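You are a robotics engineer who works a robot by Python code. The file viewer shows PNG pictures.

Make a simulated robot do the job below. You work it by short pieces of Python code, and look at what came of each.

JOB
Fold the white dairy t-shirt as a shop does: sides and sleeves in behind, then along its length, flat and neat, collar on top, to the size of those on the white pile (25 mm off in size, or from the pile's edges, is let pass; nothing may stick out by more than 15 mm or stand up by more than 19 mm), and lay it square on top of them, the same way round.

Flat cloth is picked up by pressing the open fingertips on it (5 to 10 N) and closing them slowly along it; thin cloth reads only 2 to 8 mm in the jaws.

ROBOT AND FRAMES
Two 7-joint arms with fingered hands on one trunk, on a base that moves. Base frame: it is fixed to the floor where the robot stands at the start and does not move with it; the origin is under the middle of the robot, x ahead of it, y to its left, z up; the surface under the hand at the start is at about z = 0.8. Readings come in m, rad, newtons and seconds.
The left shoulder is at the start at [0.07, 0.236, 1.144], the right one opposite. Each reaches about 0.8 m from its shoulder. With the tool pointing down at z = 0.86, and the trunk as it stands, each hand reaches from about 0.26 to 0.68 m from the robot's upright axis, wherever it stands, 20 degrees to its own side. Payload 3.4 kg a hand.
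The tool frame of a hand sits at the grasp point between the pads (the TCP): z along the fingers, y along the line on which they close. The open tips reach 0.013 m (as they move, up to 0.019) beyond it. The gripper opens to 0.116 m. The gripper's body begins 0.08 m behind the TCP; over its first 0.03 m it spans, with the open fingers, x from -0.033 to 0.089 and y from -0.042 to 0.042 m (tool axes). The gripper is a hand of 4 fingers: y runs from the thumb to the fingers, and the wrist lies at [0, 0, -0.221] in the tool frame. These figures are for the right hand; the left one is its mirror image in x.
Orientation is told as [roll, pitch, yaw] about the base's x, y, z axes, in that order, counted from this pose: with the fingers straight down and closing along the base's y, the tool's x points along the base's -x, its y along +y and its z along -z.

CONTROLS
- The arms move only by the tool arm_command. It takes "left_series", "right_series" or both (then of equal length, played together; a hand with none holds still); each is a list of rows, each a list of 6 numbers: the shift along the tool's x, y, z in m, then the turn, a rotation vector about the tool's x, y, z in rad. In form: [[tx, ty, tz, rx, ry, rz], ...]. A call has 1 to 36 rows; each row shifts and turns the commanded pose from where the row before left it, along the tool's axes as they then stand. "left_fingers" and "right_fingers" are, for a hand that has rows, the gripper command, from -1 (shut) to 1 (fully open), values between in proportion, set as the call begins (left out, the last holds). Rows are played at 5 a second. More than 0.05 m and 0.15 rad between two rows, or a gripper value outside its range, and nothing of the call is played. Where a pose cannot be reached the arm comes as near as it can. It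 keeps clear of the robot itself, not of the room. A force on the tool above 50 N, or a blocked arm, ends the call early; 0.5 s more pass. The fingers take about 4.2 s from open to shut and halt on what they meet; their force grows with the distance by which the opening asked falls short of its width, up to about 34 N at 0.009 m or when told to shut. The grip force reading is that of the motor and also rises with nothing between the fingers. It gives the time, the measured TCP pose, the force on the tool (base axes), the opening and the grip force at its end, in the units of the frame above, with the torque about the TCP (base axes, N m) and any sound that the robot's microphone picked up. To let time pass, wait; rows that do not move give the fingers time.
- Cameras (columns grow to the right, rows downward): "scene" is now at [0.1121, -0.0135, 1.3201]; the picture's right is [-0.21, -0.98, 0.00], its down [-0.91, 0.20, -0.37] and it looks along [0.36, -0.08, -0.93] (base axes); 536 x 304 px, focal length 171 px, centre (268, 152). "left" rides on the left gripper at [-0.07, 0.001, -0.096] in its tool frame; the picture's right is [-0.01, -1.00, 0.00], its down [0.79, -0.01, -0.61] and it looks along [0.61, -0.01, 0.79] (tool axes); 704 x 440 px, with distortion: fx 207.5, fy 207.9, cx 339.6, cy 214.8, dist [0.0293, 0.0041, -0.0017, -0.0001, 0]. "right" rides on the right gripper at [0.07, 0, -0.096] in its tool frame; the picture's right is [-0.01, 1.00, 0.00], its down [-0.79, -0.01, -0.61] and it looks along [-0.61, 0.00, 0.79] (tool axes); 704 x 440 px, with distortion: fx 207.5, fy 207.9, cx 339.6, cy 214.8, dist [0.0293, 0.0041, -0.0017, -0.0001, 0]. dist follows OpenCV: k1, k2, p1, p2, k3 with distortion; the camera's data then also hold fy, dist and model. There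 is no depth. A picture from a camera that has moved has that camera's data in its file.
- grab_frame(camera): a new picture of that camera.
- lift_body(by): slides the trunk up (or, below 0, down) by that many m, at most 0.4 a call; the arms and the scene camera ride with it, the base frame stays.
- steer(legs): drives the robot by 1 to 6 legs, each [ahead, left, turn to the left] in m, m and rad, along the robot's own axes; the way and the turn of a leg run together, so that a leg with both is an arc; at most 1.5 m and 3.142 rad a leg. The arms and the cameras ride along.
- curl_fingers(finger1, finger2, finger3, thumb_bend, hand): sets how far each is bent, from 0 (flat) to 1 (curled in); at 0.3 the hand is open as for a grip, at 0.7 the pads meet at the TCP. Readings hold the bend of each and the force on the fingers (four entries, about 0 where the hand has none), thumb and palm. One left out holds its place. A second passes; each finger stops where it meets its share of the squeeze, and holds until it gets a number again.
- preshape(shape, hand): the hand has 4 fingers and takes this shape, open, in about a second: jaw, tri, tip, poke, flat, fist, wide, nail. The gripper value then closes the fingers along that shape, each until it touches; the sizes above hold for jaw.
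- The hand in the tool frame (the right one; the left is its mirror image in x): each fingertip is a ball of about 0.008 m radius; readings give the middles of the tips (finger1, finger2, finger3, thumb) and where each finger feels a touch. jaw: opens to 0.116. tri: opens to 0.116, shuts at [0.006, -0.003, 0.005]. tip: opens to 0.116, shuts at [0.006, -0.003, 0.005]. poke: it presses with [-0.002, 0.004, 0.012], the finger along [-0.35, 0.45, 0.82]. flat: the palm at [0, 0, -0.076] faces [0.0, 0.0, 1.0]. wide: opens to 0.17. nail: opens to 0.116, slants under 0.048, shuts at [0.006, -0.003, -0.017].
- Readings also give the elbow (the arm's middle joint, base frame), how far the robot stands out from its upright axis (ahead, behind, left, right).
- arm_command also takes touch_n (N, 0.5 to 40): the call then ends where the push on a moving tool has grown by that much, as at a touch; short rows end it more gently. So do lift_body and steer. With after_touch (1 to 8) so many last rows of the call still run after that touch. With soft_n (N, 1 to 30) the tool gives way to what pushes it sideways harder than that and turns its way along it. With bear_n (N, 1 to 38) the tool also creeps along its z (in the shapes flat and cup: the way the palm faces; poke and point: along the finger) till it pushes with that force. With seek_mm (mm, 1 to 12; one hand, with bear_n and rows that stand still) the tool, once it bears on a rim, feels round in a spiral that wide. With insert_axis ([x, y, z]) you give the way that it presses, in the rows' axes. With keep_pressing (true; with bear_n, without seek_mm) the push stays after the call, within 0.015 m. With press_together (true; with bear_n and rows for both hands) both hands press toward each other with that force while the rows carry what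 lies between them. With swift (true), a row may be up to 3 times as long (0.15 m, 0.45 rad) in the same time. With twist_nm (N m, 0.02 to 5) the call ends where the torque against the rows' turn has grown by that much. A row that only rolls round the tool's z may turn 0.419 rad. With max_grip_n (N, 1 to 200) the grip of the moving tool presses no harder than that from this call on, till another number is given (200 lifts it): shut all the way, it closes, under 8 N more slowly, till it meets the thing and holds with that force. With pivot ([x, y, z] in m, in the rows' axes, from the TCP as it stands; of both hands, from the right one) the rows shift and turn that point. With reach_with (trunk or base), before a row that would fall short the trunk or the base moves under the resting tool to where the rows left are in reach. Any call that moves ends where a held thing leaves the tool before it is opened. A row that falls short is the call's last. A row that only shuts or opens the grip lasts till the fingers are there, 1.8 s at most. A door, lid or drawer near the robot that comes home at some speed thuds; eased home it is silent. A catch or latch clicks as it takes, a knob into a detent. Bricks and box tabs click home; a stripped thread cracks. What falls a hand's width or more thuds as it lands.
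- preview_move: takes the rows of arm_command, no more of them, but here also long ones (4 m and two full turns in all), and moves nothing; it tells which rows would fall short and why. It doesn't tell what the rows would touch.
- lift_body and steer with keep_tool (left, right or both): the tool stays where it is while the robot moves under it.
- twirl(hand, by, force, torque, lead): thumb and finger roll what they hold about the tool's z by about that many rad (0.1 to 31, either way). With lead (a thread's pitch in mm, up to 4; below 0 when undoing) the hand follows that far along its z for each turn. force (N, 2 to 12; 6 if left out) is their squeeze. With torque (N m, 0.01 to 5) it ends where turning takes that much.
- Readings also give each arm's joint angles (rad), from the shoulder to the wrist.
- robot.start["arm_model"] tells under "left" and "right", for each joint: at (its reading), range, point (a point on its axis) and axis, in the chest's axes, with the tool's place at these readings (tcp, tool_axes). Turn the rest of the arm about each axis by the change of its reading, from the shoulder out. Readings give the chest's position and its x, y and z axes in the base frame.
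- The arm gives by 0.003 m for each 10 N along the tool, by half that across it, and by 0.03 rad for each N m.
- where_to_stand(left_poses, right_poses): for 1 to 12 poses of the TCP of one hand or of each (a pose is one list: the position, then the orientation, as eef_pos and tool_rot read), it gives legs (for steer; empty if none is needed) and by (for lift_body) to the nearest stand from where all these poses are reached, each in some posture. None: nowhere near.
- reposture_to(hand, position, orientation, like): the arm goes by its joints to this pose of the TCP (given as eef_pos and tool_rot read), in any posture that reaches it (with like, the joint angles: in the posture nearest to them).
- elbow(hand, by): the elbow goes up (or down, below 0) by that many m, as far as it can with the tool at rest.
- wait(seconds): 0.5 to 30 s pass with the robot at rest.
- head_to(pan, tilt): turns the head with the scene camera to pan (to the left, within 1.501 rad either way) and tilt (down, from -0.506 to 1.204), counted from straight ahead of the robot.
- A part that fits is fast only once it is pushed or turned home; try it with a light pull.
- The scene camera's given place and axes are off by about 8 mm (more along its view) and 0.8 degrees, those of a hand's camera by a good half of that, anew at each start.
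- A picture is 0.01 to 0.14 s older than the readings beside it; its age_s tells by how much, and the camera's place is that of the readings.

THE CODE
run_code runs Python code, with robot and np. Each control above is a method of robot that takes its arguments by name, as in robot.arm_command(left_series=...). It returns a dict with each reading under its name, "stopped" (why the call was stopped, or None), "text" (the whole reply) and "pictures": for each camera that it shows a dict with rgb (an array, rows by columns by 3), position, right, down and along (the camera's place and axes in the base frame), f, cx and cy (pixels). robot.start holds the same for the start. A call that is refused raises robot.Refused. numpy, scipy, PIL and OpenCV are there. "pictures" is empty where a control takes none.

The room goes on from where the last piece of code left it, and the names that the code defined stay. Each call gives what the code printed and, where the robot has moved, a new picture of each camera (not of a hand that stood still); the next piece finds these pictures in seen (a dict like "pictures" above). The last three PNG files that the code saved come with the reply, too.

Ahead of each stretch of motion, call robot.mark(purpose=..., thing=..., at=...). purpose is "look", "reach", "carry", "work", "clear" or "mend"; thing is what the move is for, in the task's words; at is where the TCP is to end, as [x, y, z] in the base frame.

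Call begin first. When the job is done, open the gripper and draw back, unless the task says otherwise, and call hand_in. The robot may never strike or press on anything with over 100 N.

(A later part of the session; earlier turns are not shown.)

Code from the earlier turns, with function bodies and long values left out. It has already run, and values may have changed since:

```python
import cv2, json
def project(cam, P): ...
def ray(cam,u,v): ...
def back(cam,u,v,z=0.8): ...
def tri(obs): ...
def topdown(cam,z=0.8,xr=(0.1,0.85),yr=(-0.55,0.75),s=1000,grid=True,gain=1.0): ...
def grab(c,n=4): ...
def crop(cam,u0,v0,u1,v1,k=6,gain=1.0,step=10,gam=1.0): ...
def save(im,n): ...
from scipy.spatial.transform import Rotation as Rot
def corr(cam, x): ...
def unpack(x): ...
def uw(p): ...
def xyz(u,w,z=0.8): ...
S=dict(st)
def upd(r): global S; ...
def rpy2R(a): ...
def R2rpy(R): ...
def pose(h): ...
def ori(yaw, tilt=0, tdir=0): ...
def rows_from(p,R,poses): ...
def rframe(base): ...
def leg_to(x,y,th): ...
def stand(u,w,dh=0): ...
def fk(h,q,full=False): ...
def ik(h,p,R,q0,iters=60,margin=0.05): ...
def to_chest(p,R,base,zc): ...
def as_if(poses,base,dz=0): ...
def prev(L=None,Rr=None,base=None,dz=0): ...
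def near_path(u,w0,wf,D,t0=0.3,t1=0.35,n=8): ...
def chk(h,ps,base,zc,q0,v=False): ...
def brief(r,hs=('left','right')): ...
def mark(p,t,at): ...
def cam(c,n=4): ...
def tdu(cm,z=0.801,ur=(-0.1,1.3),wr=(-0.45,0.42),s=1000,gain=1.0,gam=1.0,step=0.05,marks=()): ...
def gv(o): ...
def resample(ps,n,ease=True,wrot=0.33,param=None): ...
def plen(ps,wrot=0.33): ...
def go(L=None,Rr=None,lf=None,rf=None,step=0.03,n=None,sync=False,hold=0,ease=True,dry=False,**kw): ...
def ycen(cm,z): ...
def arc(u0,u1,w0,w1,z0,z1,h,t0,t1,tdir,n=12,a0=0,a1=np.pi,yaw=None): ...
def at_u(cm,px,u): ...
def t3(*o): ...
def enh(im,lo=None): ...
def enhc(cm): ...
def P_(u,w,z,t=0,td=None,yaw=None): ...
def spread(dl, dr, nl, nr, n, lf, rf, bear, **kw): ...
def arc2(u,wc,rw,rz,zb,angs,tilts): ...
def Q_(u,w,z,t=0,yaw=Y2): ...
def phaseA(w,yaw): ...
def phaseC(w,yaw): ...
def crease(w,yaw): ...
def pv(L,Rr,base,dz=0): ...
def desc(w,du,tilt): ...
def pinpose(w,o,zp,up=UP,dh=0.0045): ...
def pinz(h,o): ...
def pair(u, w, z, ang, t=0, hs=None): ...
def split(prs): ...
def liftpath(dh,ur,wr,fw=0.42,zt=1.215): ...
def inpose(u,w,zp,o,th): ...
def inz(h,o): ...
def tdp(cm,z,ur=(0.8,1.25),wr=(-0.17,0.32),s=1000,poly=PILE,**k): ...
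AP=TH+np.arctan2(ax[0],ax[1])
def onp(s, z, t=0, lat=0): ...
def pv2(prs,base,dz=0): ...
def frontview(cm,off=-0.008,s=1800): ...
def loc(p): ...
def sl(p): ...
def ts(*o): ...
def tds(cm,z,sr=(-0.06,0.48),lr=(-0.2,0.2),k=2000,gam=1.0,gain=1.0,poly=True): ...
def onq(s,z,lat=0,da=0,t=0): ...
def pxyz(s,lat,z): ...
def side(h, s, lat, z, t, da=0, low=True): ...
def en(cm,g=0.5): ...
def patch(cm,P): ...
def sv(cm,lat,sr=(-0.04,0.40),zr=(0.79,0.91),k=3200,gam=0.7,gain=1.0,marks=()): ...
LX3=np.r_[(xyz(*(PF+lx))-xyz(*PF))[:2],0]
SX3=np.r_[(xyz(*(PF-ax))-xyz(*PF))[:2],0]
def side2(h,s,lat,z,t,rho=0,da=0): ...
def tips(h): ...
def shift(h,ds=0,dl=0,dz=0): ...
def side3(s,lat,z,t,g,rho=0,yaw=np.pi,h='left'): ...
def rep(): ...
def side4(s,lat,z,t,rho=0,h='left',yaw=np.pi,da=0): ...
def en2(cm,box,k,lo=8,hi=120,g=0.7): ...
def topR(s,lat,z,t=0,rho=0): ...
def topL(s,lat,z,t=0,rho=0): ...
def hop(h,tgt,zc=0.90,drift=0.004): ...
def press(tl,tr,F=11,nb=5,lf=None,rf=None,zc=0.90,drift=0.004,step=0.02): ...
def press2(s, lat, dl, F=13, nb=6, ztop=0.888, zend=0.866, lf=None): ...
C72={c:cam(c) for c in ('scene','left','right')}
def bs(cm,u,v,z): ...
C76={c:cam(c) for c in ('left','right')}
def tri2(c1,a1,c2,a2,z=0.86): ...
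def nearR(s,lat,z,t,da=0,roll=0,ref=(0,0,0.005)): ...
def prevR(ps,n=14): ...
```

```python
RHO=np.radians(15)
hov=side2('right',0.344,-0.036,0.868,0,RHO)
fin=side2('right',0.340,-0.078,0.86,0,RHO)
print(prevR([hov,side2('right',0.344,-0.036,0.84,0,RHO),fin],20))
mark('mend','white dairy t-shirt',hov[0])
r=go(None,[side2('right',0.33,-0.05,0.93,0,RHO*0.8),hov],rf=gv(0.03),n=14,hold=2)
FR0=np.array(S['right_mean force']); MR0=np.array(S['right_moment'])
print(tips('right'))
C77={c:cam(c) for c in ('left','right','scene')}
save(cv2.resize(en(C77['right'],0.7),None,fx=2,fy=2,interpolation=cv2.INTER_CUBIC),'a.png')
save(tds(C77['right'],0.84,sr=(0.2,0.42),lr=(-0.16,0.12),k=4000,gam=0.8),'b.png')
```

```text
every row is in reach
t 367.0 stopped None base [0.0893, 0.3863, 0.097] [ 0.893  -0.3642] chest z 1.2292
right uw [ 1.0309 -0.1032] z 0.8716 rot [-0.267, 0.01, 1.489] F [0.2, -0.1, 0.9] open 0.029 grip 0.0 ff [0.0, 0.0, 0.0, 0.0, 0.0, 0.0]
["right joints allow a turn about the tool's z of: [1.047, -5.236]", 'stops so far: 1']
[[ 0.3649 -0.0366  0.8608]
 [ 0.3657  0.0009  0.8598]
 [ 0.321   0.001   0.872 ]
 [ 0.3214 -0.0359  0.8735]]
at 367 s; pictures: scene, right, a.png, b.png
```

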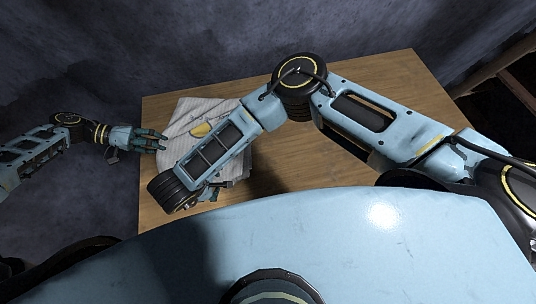

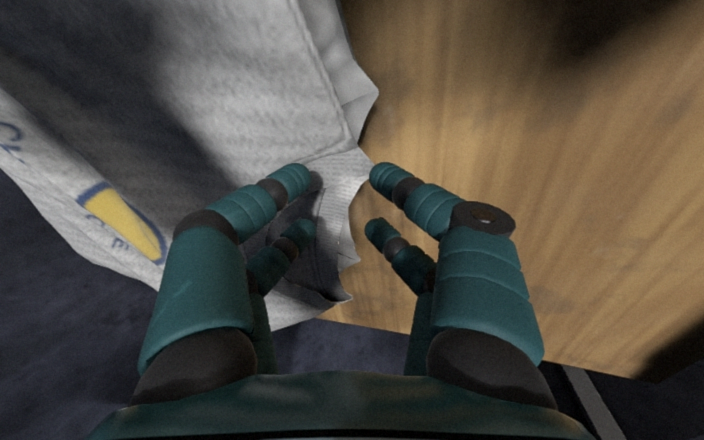

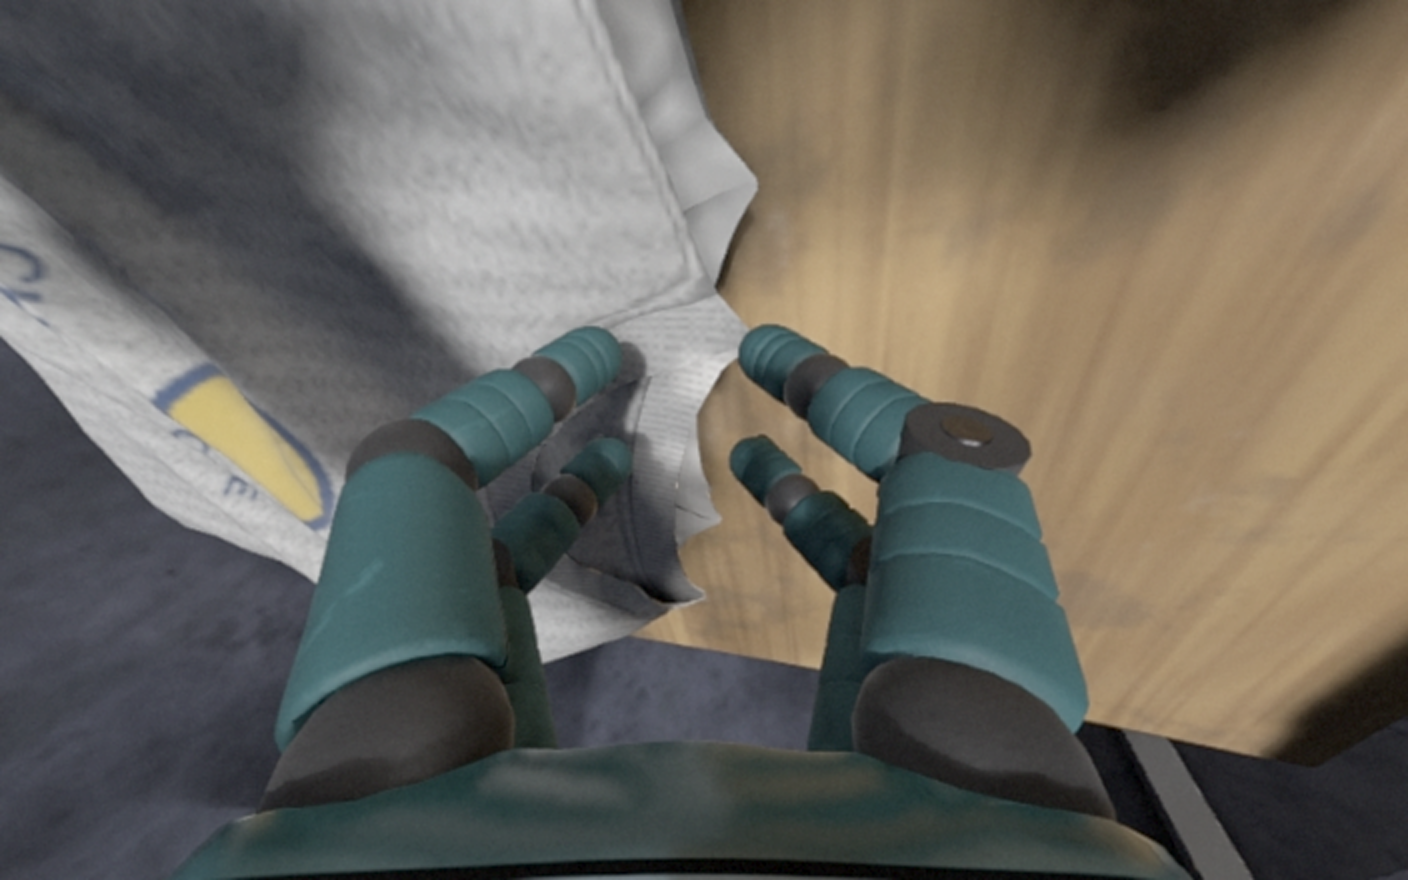

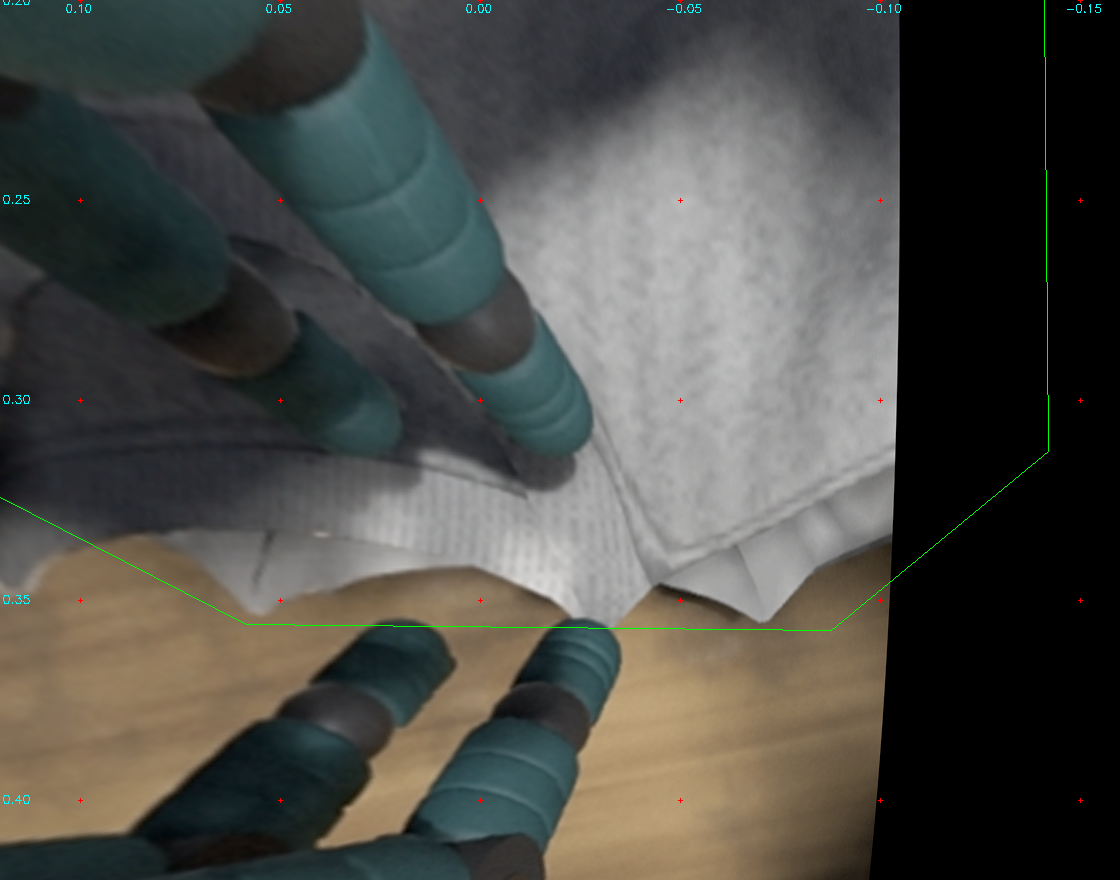

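```python
tg=side2('right',0.347,-0.032,0.838,0,RHO)
mark('mend','white dairy t-shirt',tg[0])
r=go(None,[side2('right',0.347,-0.032,0.855,0,RHO),tg],n=6,hold=2,touch_n=4)
print(tips('right')); print(np.array(S['right_wrist_force'])-FR0)
C78={c:cam(c) for c in ('right',)}
save(crop(C78['right'],240,90,460,300,k=6,gam=0.7,step=20),'a.png')
```

```text
t 369.1 stopped stopped in row 7 (right hand): the force on the tool changed by as much as was asked; the commanded pose now lies on the row's line, as far along as the tool got base [0.0893, 0.3863, 0.097] [ 0.893  -0.3642] chest z 1.2294
right uw [ 1.0366 -0.1063] z 0.8479 rot [-0.26, 0.002, 1.489] F [0.1, -0.2, 2.1] open 0.0296 grip 0.1 ff [0.1, 0.0, 0.1, 0.0, 0.0, 0.0]
["right joints allow a turn about the tool's z of: [1.047, -1.222]", 'stops so far: 1', "stopped in row 7 (right hand): the force on the tool changed by as much as was asked; the commanded pose now lies on the row's line, as far along as the tool got"]
[[ 0.3691 -0.0315  0.8371]
 [ 0.3699  0.006   0.8364]
 [ 0.3251  0.006   0.8483]
 [ 0.3255 -0.0309  0.8495]]
[-0.36 -0.29  1.31]
at 369 s; pictures: scene, right, a.png
```

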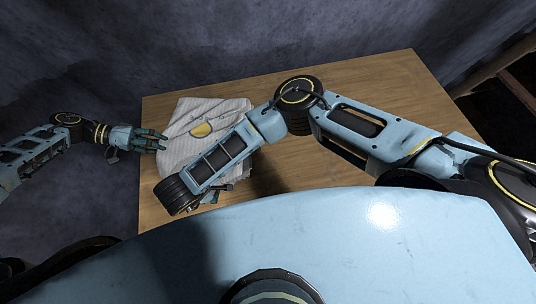

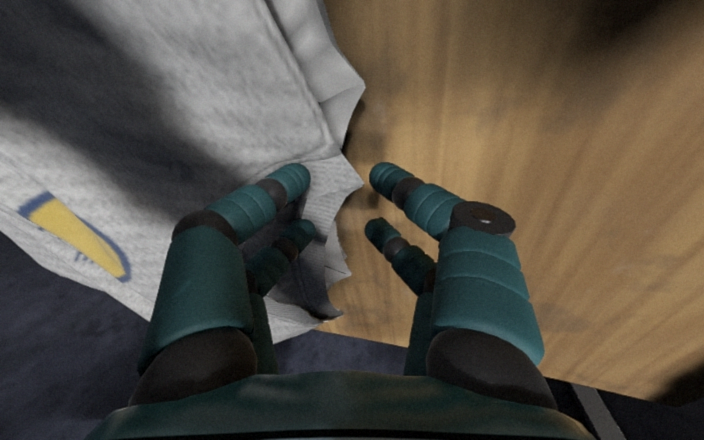

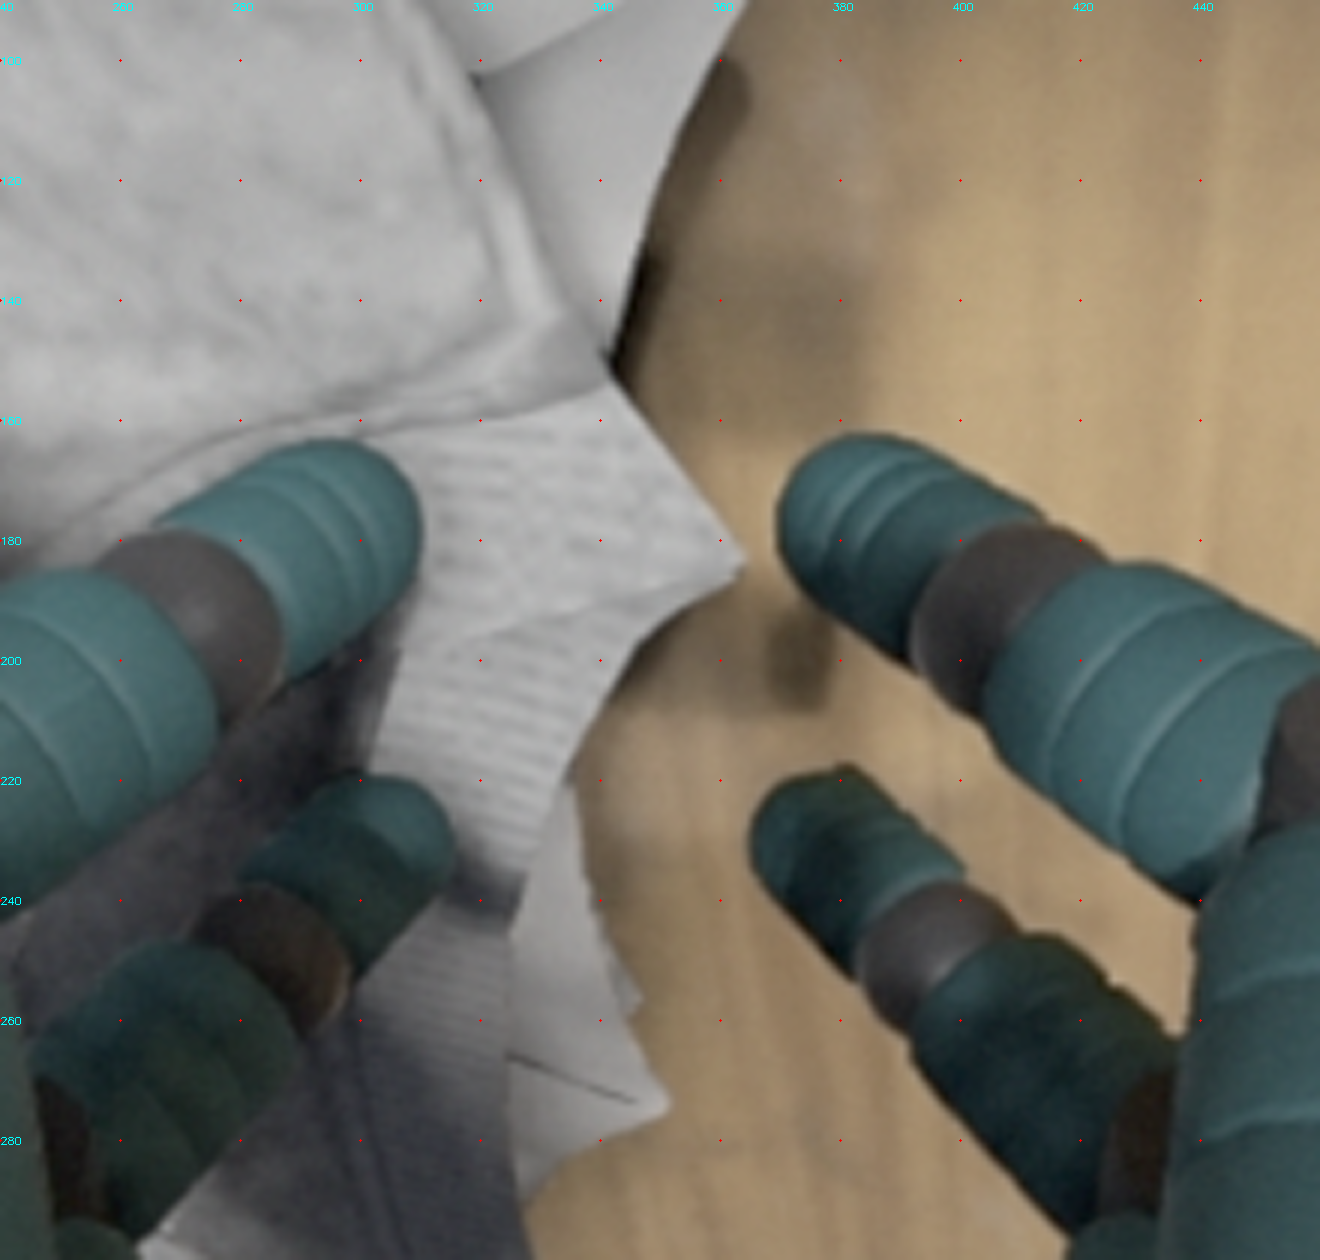

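```python
def farR(s,lat,z,rho,g):
    p,R=side2('right',0,0,0,0,rho)
    ys=1 if (R@[0,1,0])@SX3<0 else -1
    return pxyz(s,lat,z)-R@np.array([0.019,ys*(g/2+0.008),0.005]),R
RHO2=np.radians(21)
a=farR(0.3265,-0.030,0.8495,RHO2,0.0296); b=farR(0.329,-0.030,0.8505,RHO2,0.002)
print(prevR([a,b,(b[0]-0.042*LX3+[0,0,0.015],b[1])],12))
mark('mend','white dairy t-shirt',b[0])
r=go(None,[a],n=2)
print(tips('right'))
r=go(None,[b],rf=-1,n=6,hold=3,max_grip_n=10,ease=False)
print(tips('right')); rep()
C79={c:cam(c) for c in ('right',)}
save(crop(C79['right'],240,90,460,300,k=6,gam=0.7,step=20),'a.png')
```

```text
every row is in reach
t 370.5 stopped None base [0.0893, 0.3863, 0.097] [ 0.893  -0.3642] chest z 1.2286
right uw [ 1.039  -0.1066] z 0.8461 rot [-0.365, -0.007, 1.489] F [0.3, -1.0, 1.6] open 0.029 grip 0.1 ff [0.1, 0.0, 0.1, 0.0, 0.0, 0.1]
["right joints allow a turn about the tool's z of: [0.524, -0.524]", 'stops so far: 1']
[[ 0.3686 -0.0291  0.833 ]
 [ 0.3693  0.0084  0.8326]
 [ 0.3261  0.0082  0.8491]
 [ 0.3266 -0.0287  0.8499]]
t 372.9 stopped None base [0.0893, 0.3863, 0.097] [ 0.893  -0.3642] chest z 1.2286
right uw [ 1.0361 -0.0972] z 0.8533 rot [-0.363, 0.003, 1.489] F [-2.0, 0.2, 6.3] open 0.0021 grip 9.8 ff [2.7, 2.0, 0.0, 0.0, 0.0, 0.1]
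["right joints allow a turn about the tool's z of: [0.873, -1.222]", 'stops so far: 1']
[[ 0.3525 -0.03    0.8441]
 [ 0.3513  0.0073  0.8442]
 [ 0.3399  0.0071  0.8514]
 [ 0.3382 -0.0312  0.851 ]]
dF L [ 0.1  0.  -0.2] dM [-0.08 -0.06 -0.01] | dF R [-2.9  0.   4.5] dM [-0.05  0.04  0.01]
at 373 s; pictures: scene, right, a.png
```

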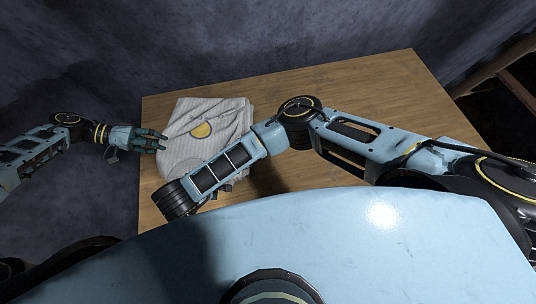

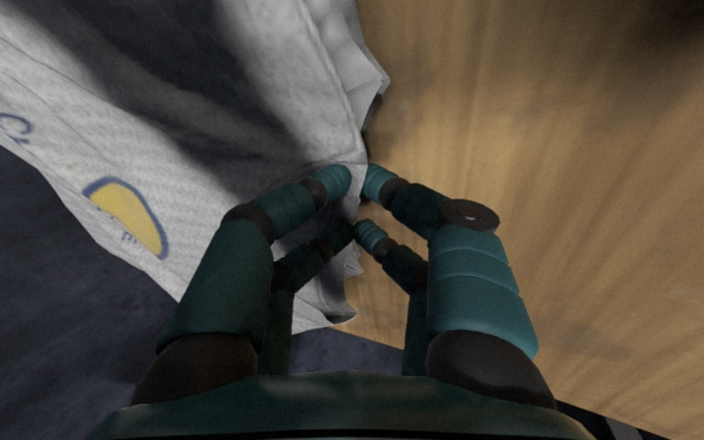

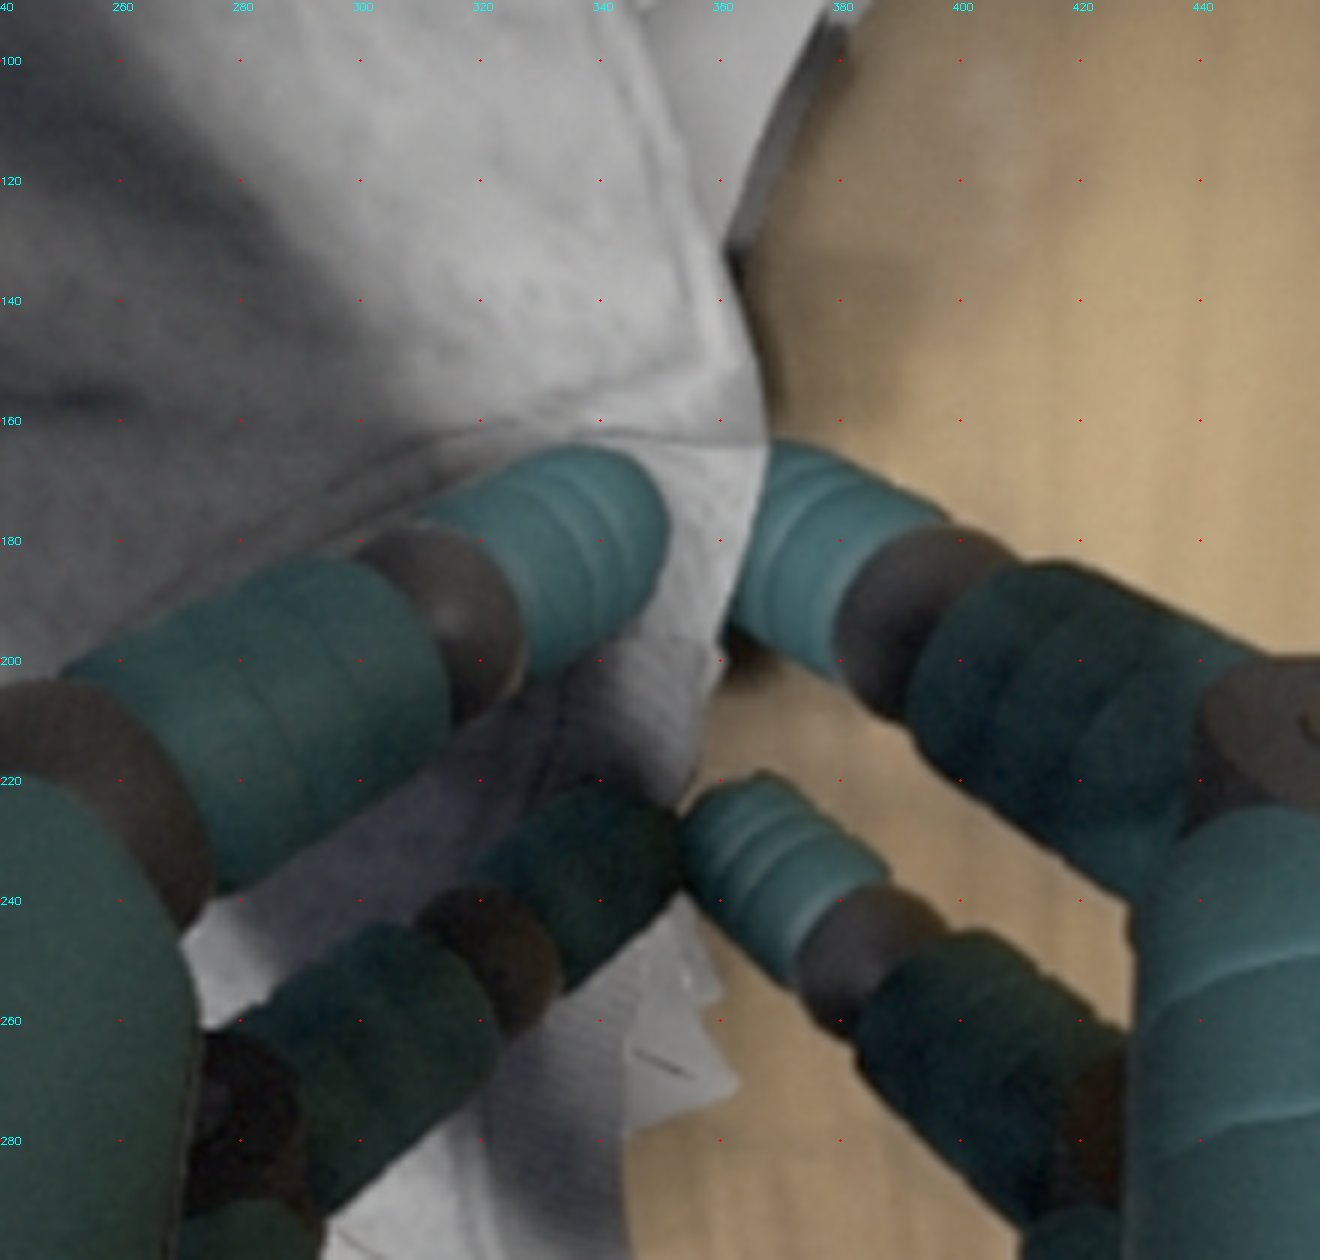

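```python
Lw=[shift('left',0,-0.001,-0.001),shift('left',0,-0.020,-0.002),shift('left',0,-0.039,-0.003)]
Rw=[shift('right',0.002,-0.003,0.012),shift('right',0.002,-0.022,0.018),shift('right',0.001,-0.040,0.012)]
r=go(Lw,Rw,n=12,sync=True,dry=True)
if 'every row' in r['text']:
    mark('mend','white dairy t-shirt',Rw[-1][0])
    r=go(Lw,Rw,n=12,sync=True,lf=-1,max_grip_n=10,hold=2)
    rep(); print(tips('left'),tips('right'))
    C80={c:cam(c) for c in ('left','right','scene')}
    save(tds(C80['scene'],0.86,sr=(-0.04,0.40),lr=(-0.19,0.22),k=2500,gam=1.0),'a.png')
    save(cv2.resize(en(C80['right'],0.7),None,fx=2,fy=2,interpolation=cv2.INTER_CUBIC),'b.png')
    save(cv2.resize(en(C80['left'],0.6),None,fx=2,fy=2,interpolation=cv2.INTER_CUBIC),'c.png')
```

```text
12 every row is in reach
t 378.8 stopped None base [0.0893, 0.3863, 0.097] [ 0.893  -0.3642] chest z 1.2286
left uw [1.1414 0.0597] z 0.8704 rot [0.964, 0.005, 3.06] F [2.6, 1.8, -0.8] open 0.0095 grip 9.9 ff [0.1, 0.0, 0.0, 0.0, 0.0, 0.1]
right uw [ 0.9971 -0.1054] z 0.8642 rot [-0.365, 0.002, 1.489] F [0.4, 0.6, 1.0] open 0.0011 grip 10.1 ff [0.1, 0.0, 0.1, 0.1, 0.0, 0.0]
["left joints allow a turn about the tool's z of: [4.189, -1.92]", "right joints allow a turn about the tool's z of: [1.047, -5.411]", 'stops so far: 1']
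dF L [ 0.3  1.  -0.1] dM [-0.18  0.01 -0.09] | dF R [-0.2  0.3  0.2] dM [-0.06  0.   -0.01]
[[0.2256 0.1154 0.8758]
 [0.1885 0.1143 0.8763]
 [0.1884 0.1258 0.8615]
 [0.2263 0.1271 0.8598]] [[ 0.351  -0.07    0.8556]
 [ 0.3511 -0.0325  0.8568]
 [ 0.3413 -0.0331  0.8613]
 [ 0.3385 -0.0711  0.8618]]
at 380 s; pictures: scene, right, left, a.png, b.png, c.png
```

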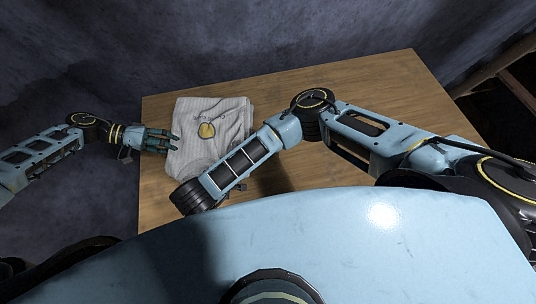

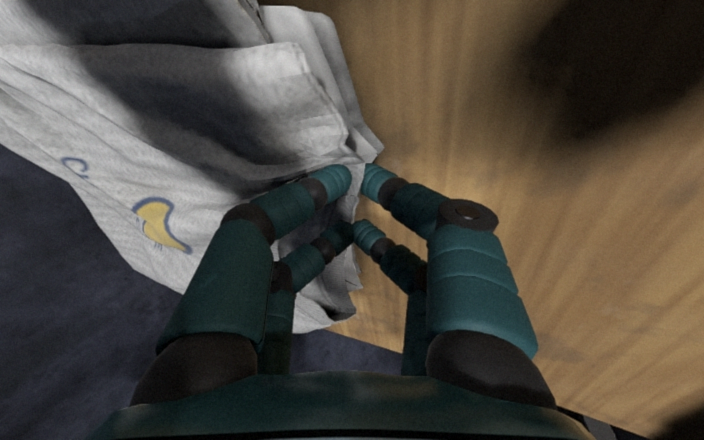

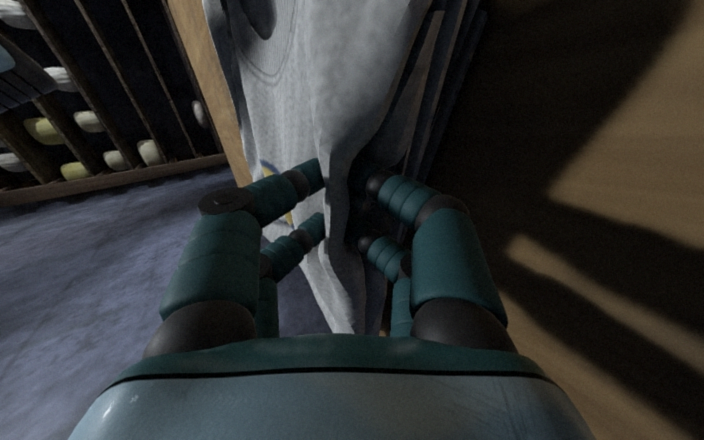

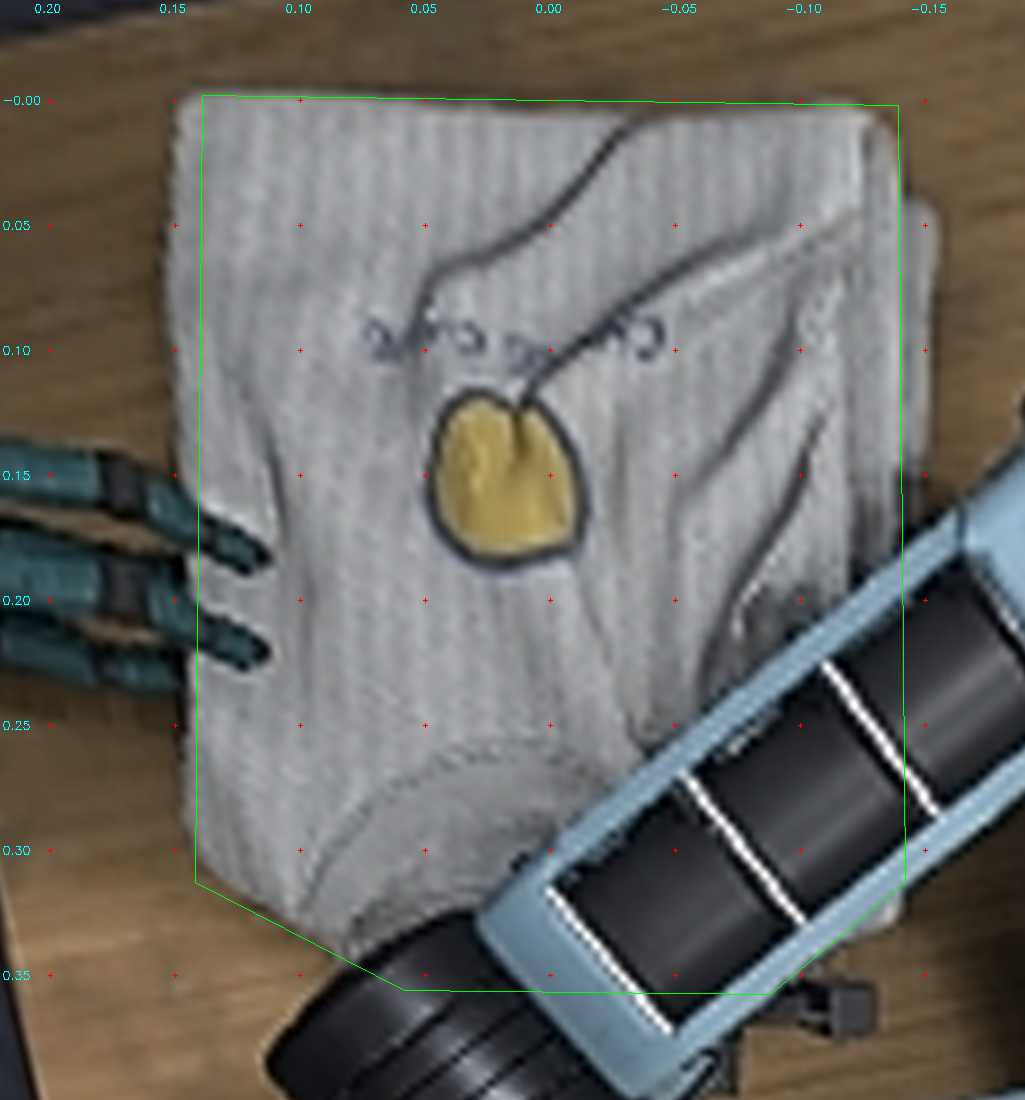

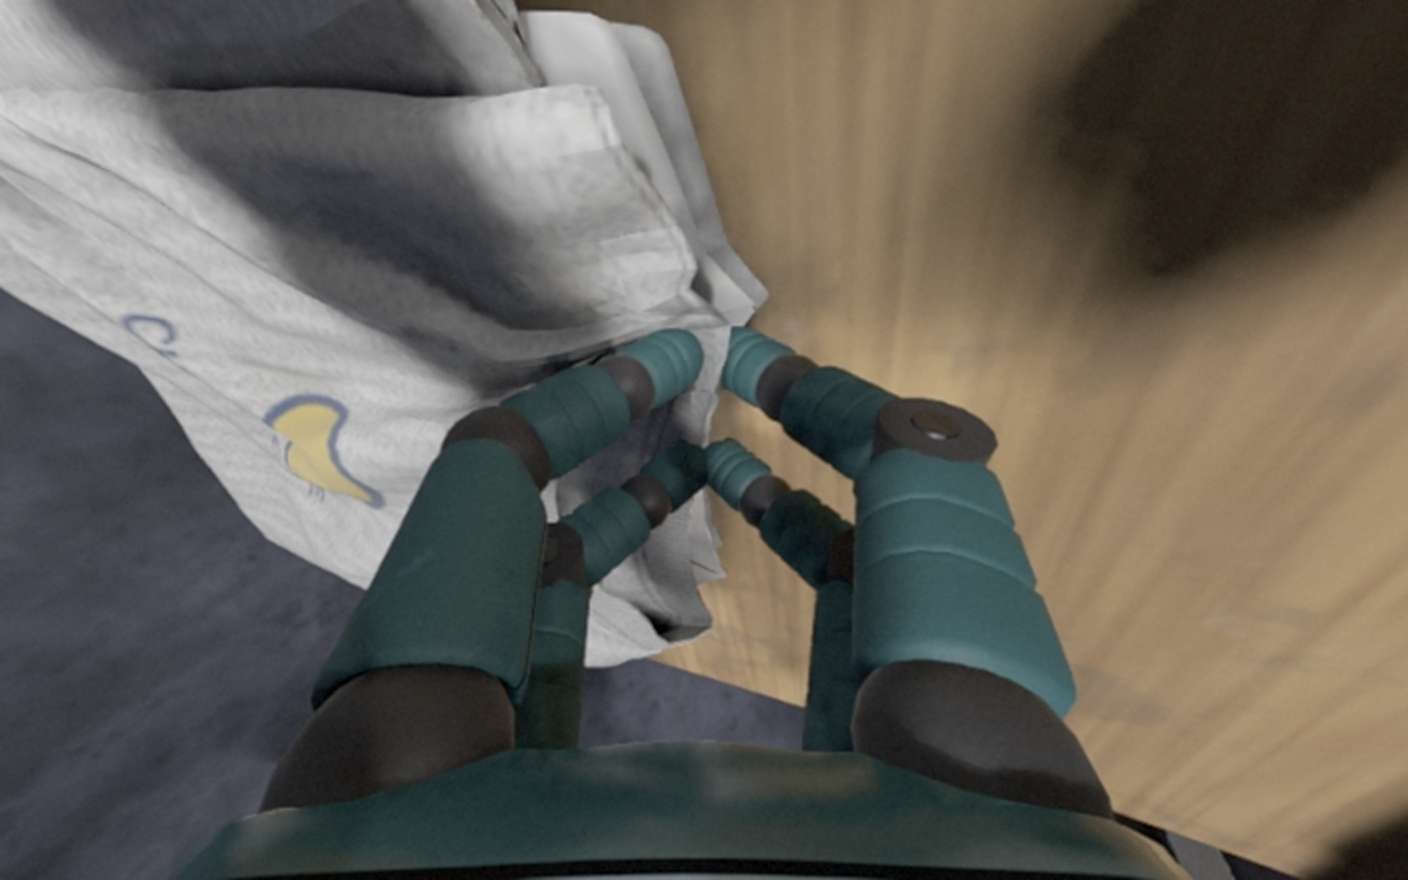

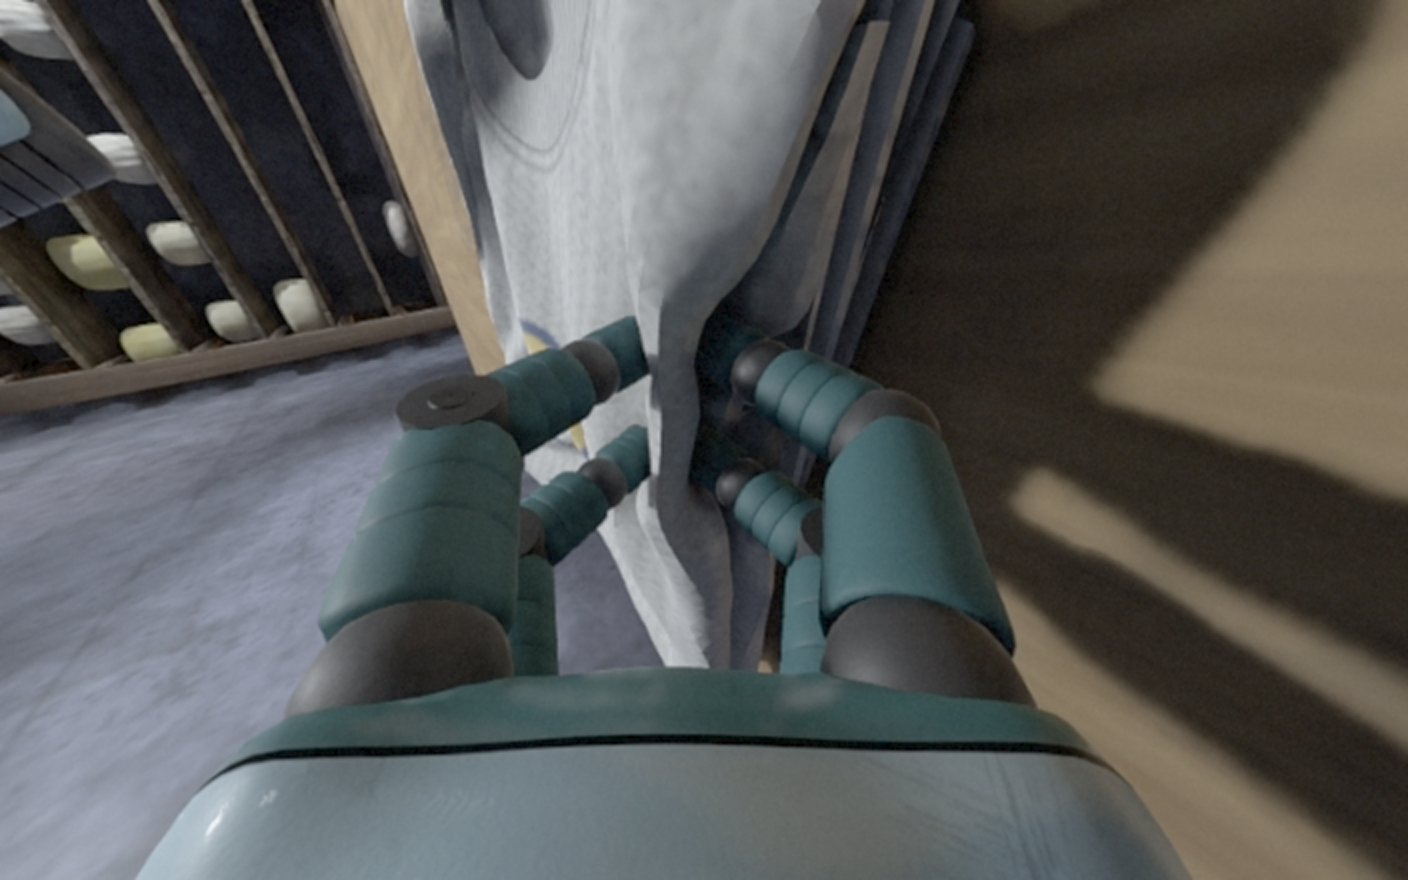

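```python
for c in ('left','right','scene'): print(c,sl(C80[c]['position']))
save(tds(C80['right'],0.86,sr=(0.0,0.40),lr=(-0.16,0.12),k=3300,gam=0.8),'a.png')
save(np.vstack([sv(C80['left'],0.135,gam=0.55,zr=(0.80,0.90)),sv(C80['left'],-0.06,gam=0.55,zr=(0.83,0.92))]),'b.png')
save(tds(C80['left'],0.85,sr=(-0.03,0.36),lr=(0.0,0.19),k=3300,gam=0.55),'c.png')
```

```text
left [0.2756 0.2006 0.9252]
right [ 0.3723 -0.1194  0.951 ]
scene [ 0.4614 -0.1928  1.415 ]
at 380 s; pictures: a.png, b.png, c.png
```

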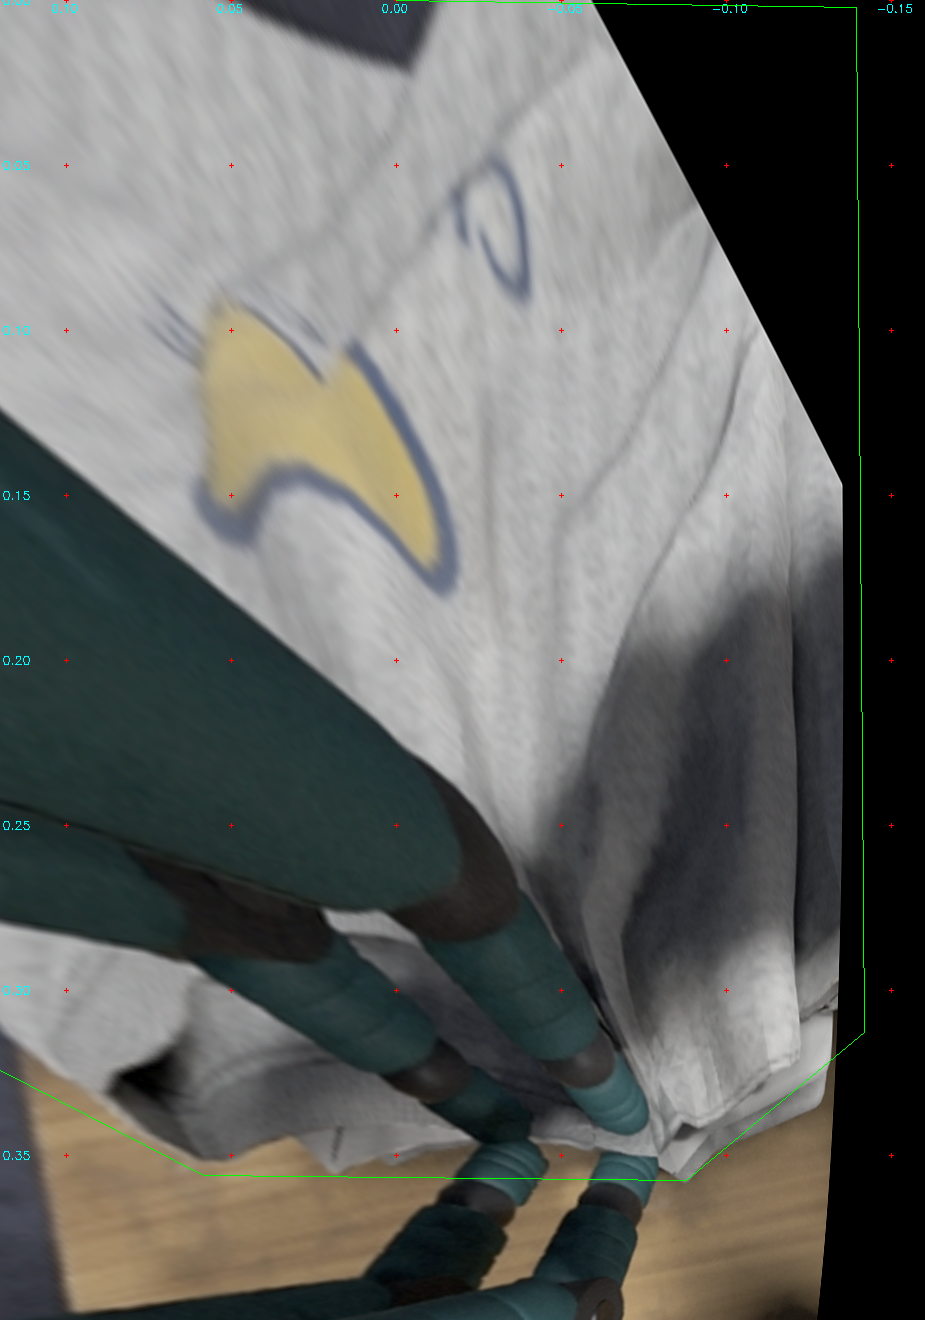

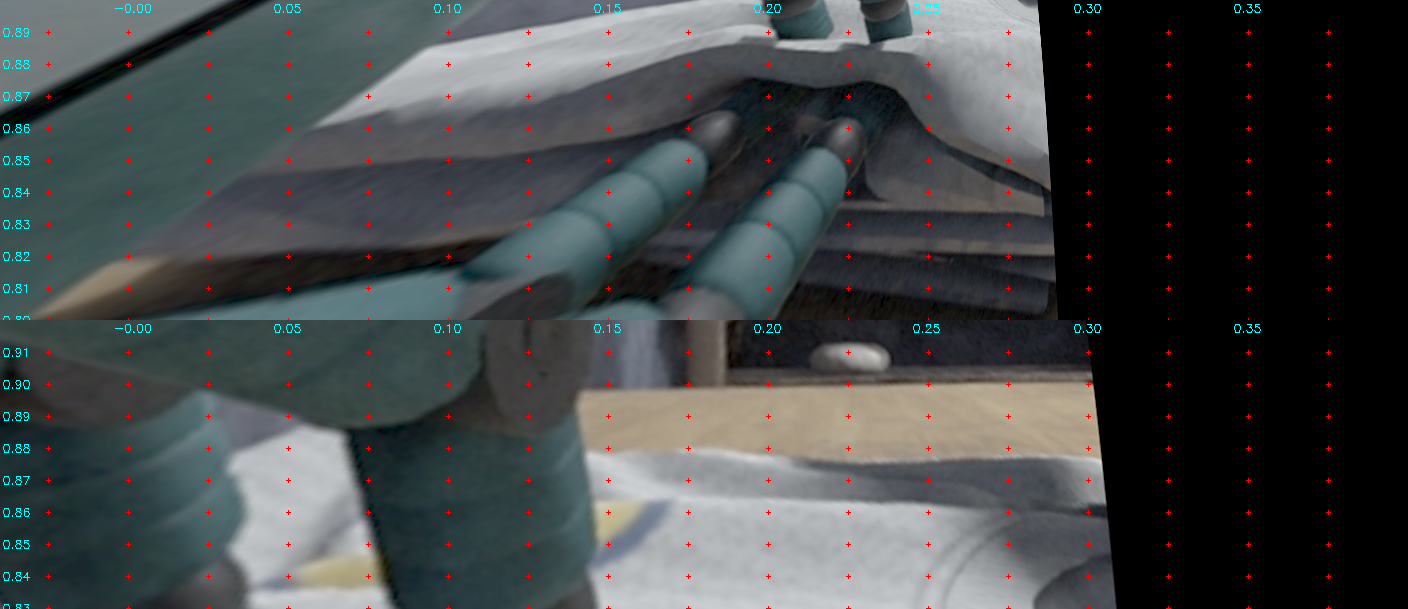

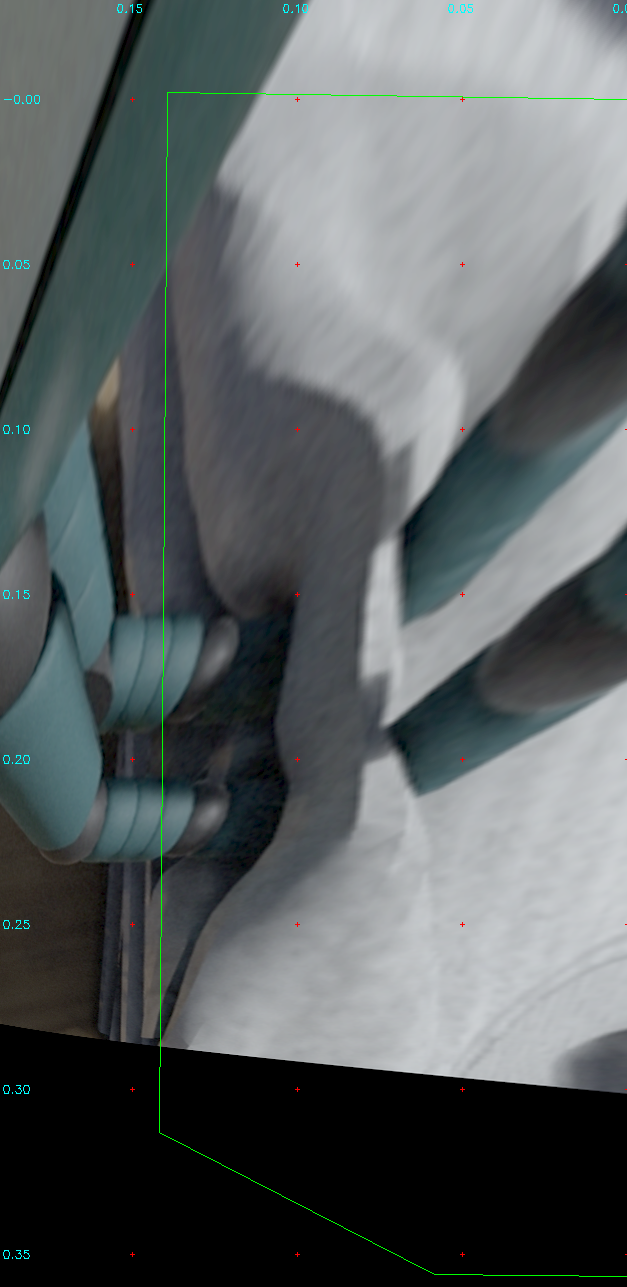

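```python
def prevS(ps,n=24):
    r=robot.preview_move(right_series=rows_from(*pose('right'),resample([pose('right')]+ps,n,False)))
    return [l for l in r['text'].split('\n') if 'fingertips' not in l][0][:260]
for yaw in (0,np.pi):
    for s0 in (0.14,0.28):
        a=side4(s0,-0.095,0.90,0,h='right',yaw=yaw); b=side4(s0,-0.095,0.862,0,h='right',yaw=yaw); c=side4(s0,-0.128,0.865,np.radians(45),h='right',yaw=yaw)
        print(round(yaw,2),s0,prevS([shift('right',0,0,0.04),a,b,c]), 'cam',sl(b[0]+b[1]@[0.07,0,-0.096]))
```

```text
0 0.14 every row is in reach cam [ 0.21  -0.095  0.963]
0 0.28 right hand would fall short: row 15 (row 15: joint 6, 7 at its end (1 is at the shoulder); short by 0.004 m and 0.087 rad; another posture of the arm reaches the last pose; with reach_with the robot looks for a place from which the rows are in reach) cam [ 0.35  -0.095  0.963]
3.14 0.14 every row is in reach cam [ 0.07  -0.095  0.963]
3.14 0.28 every row is in reach cam [ 0.21  -0.095  0.963]
at 383 s; pictures: scene
```

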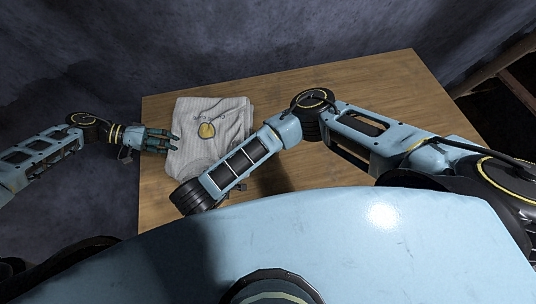

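```python
a=shift('right',-0.003,0.002,-0.0095)
mark('mend','white dairy t-shirt',a[0])
r=go(None,[a],n=3)
print(tips('right'))
b=shift('right',0.008,0,0.002)
mark('clear','white dairy t-shirt',b[0]+[0,0,0.02])
r=go(None,[b,(b[0]+0.002*SX3+[0,0,0.002],b[1])],rf=gv(0.04),n=7,max_grip_n=200,ease=False)
print(tips('right'))
C81={c:cam(c) for c in ('right',)}
save(crop(C81['right'],200,20,460,340,k=4,gam=0.7,step=20),'a.png')
```

```text
t 383.8 stopped None base [0.0893, 0.3863, 0.097] [ 0.893  -0.3642] chest z 1.2286
right uw [ 0.9986 -0.102 ] z 0.8555 rot [-0.365, 0.003, 1.489] F [-0.5, -0.1, 3.4] open 0.0011 grip 9.9 ff [2.3, 0.0, 0.0, 0.1, 0.1, 0.1]
["right joints allow a turn about the tool's z of: [1.047, -5.411]", 'stops so far: 1']
[[ 0.3479 -0.0679  0.8469]
 [ 0.348  -0.0304  0.8481]
 [ 0.3383 -0.0309  0.8526]
 [ 0.3355 -0.0689  0.8532]]
t 385.8 stopped None base [0.0893, 0.3863, 0.097] [ 0.893  -0.3642] chest z 1.2286
right uw [ 1.0002 -0.1119] z 0.8583 rot [-0.365, 0.002, 1.489] F [0.7, -0.4, 0.9] open 0.0397 grip 0.2 ff [0.0, 0.1, 0.1, 0.0, 0.0, 0.0]
["right joints allow a turn about the tool's z of: [1.047, -5.411]", 'stops so far: 1']
[[ 0.3719 -0.0689  0.8434]
 [ 0.3714 -0.0311  0.8441]
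 [ 0.3198 -0.0305  0.8634]
 [ 0.319  -0.0688  0.8634]]
at 386 s; pictures: scene, right, a.png
```

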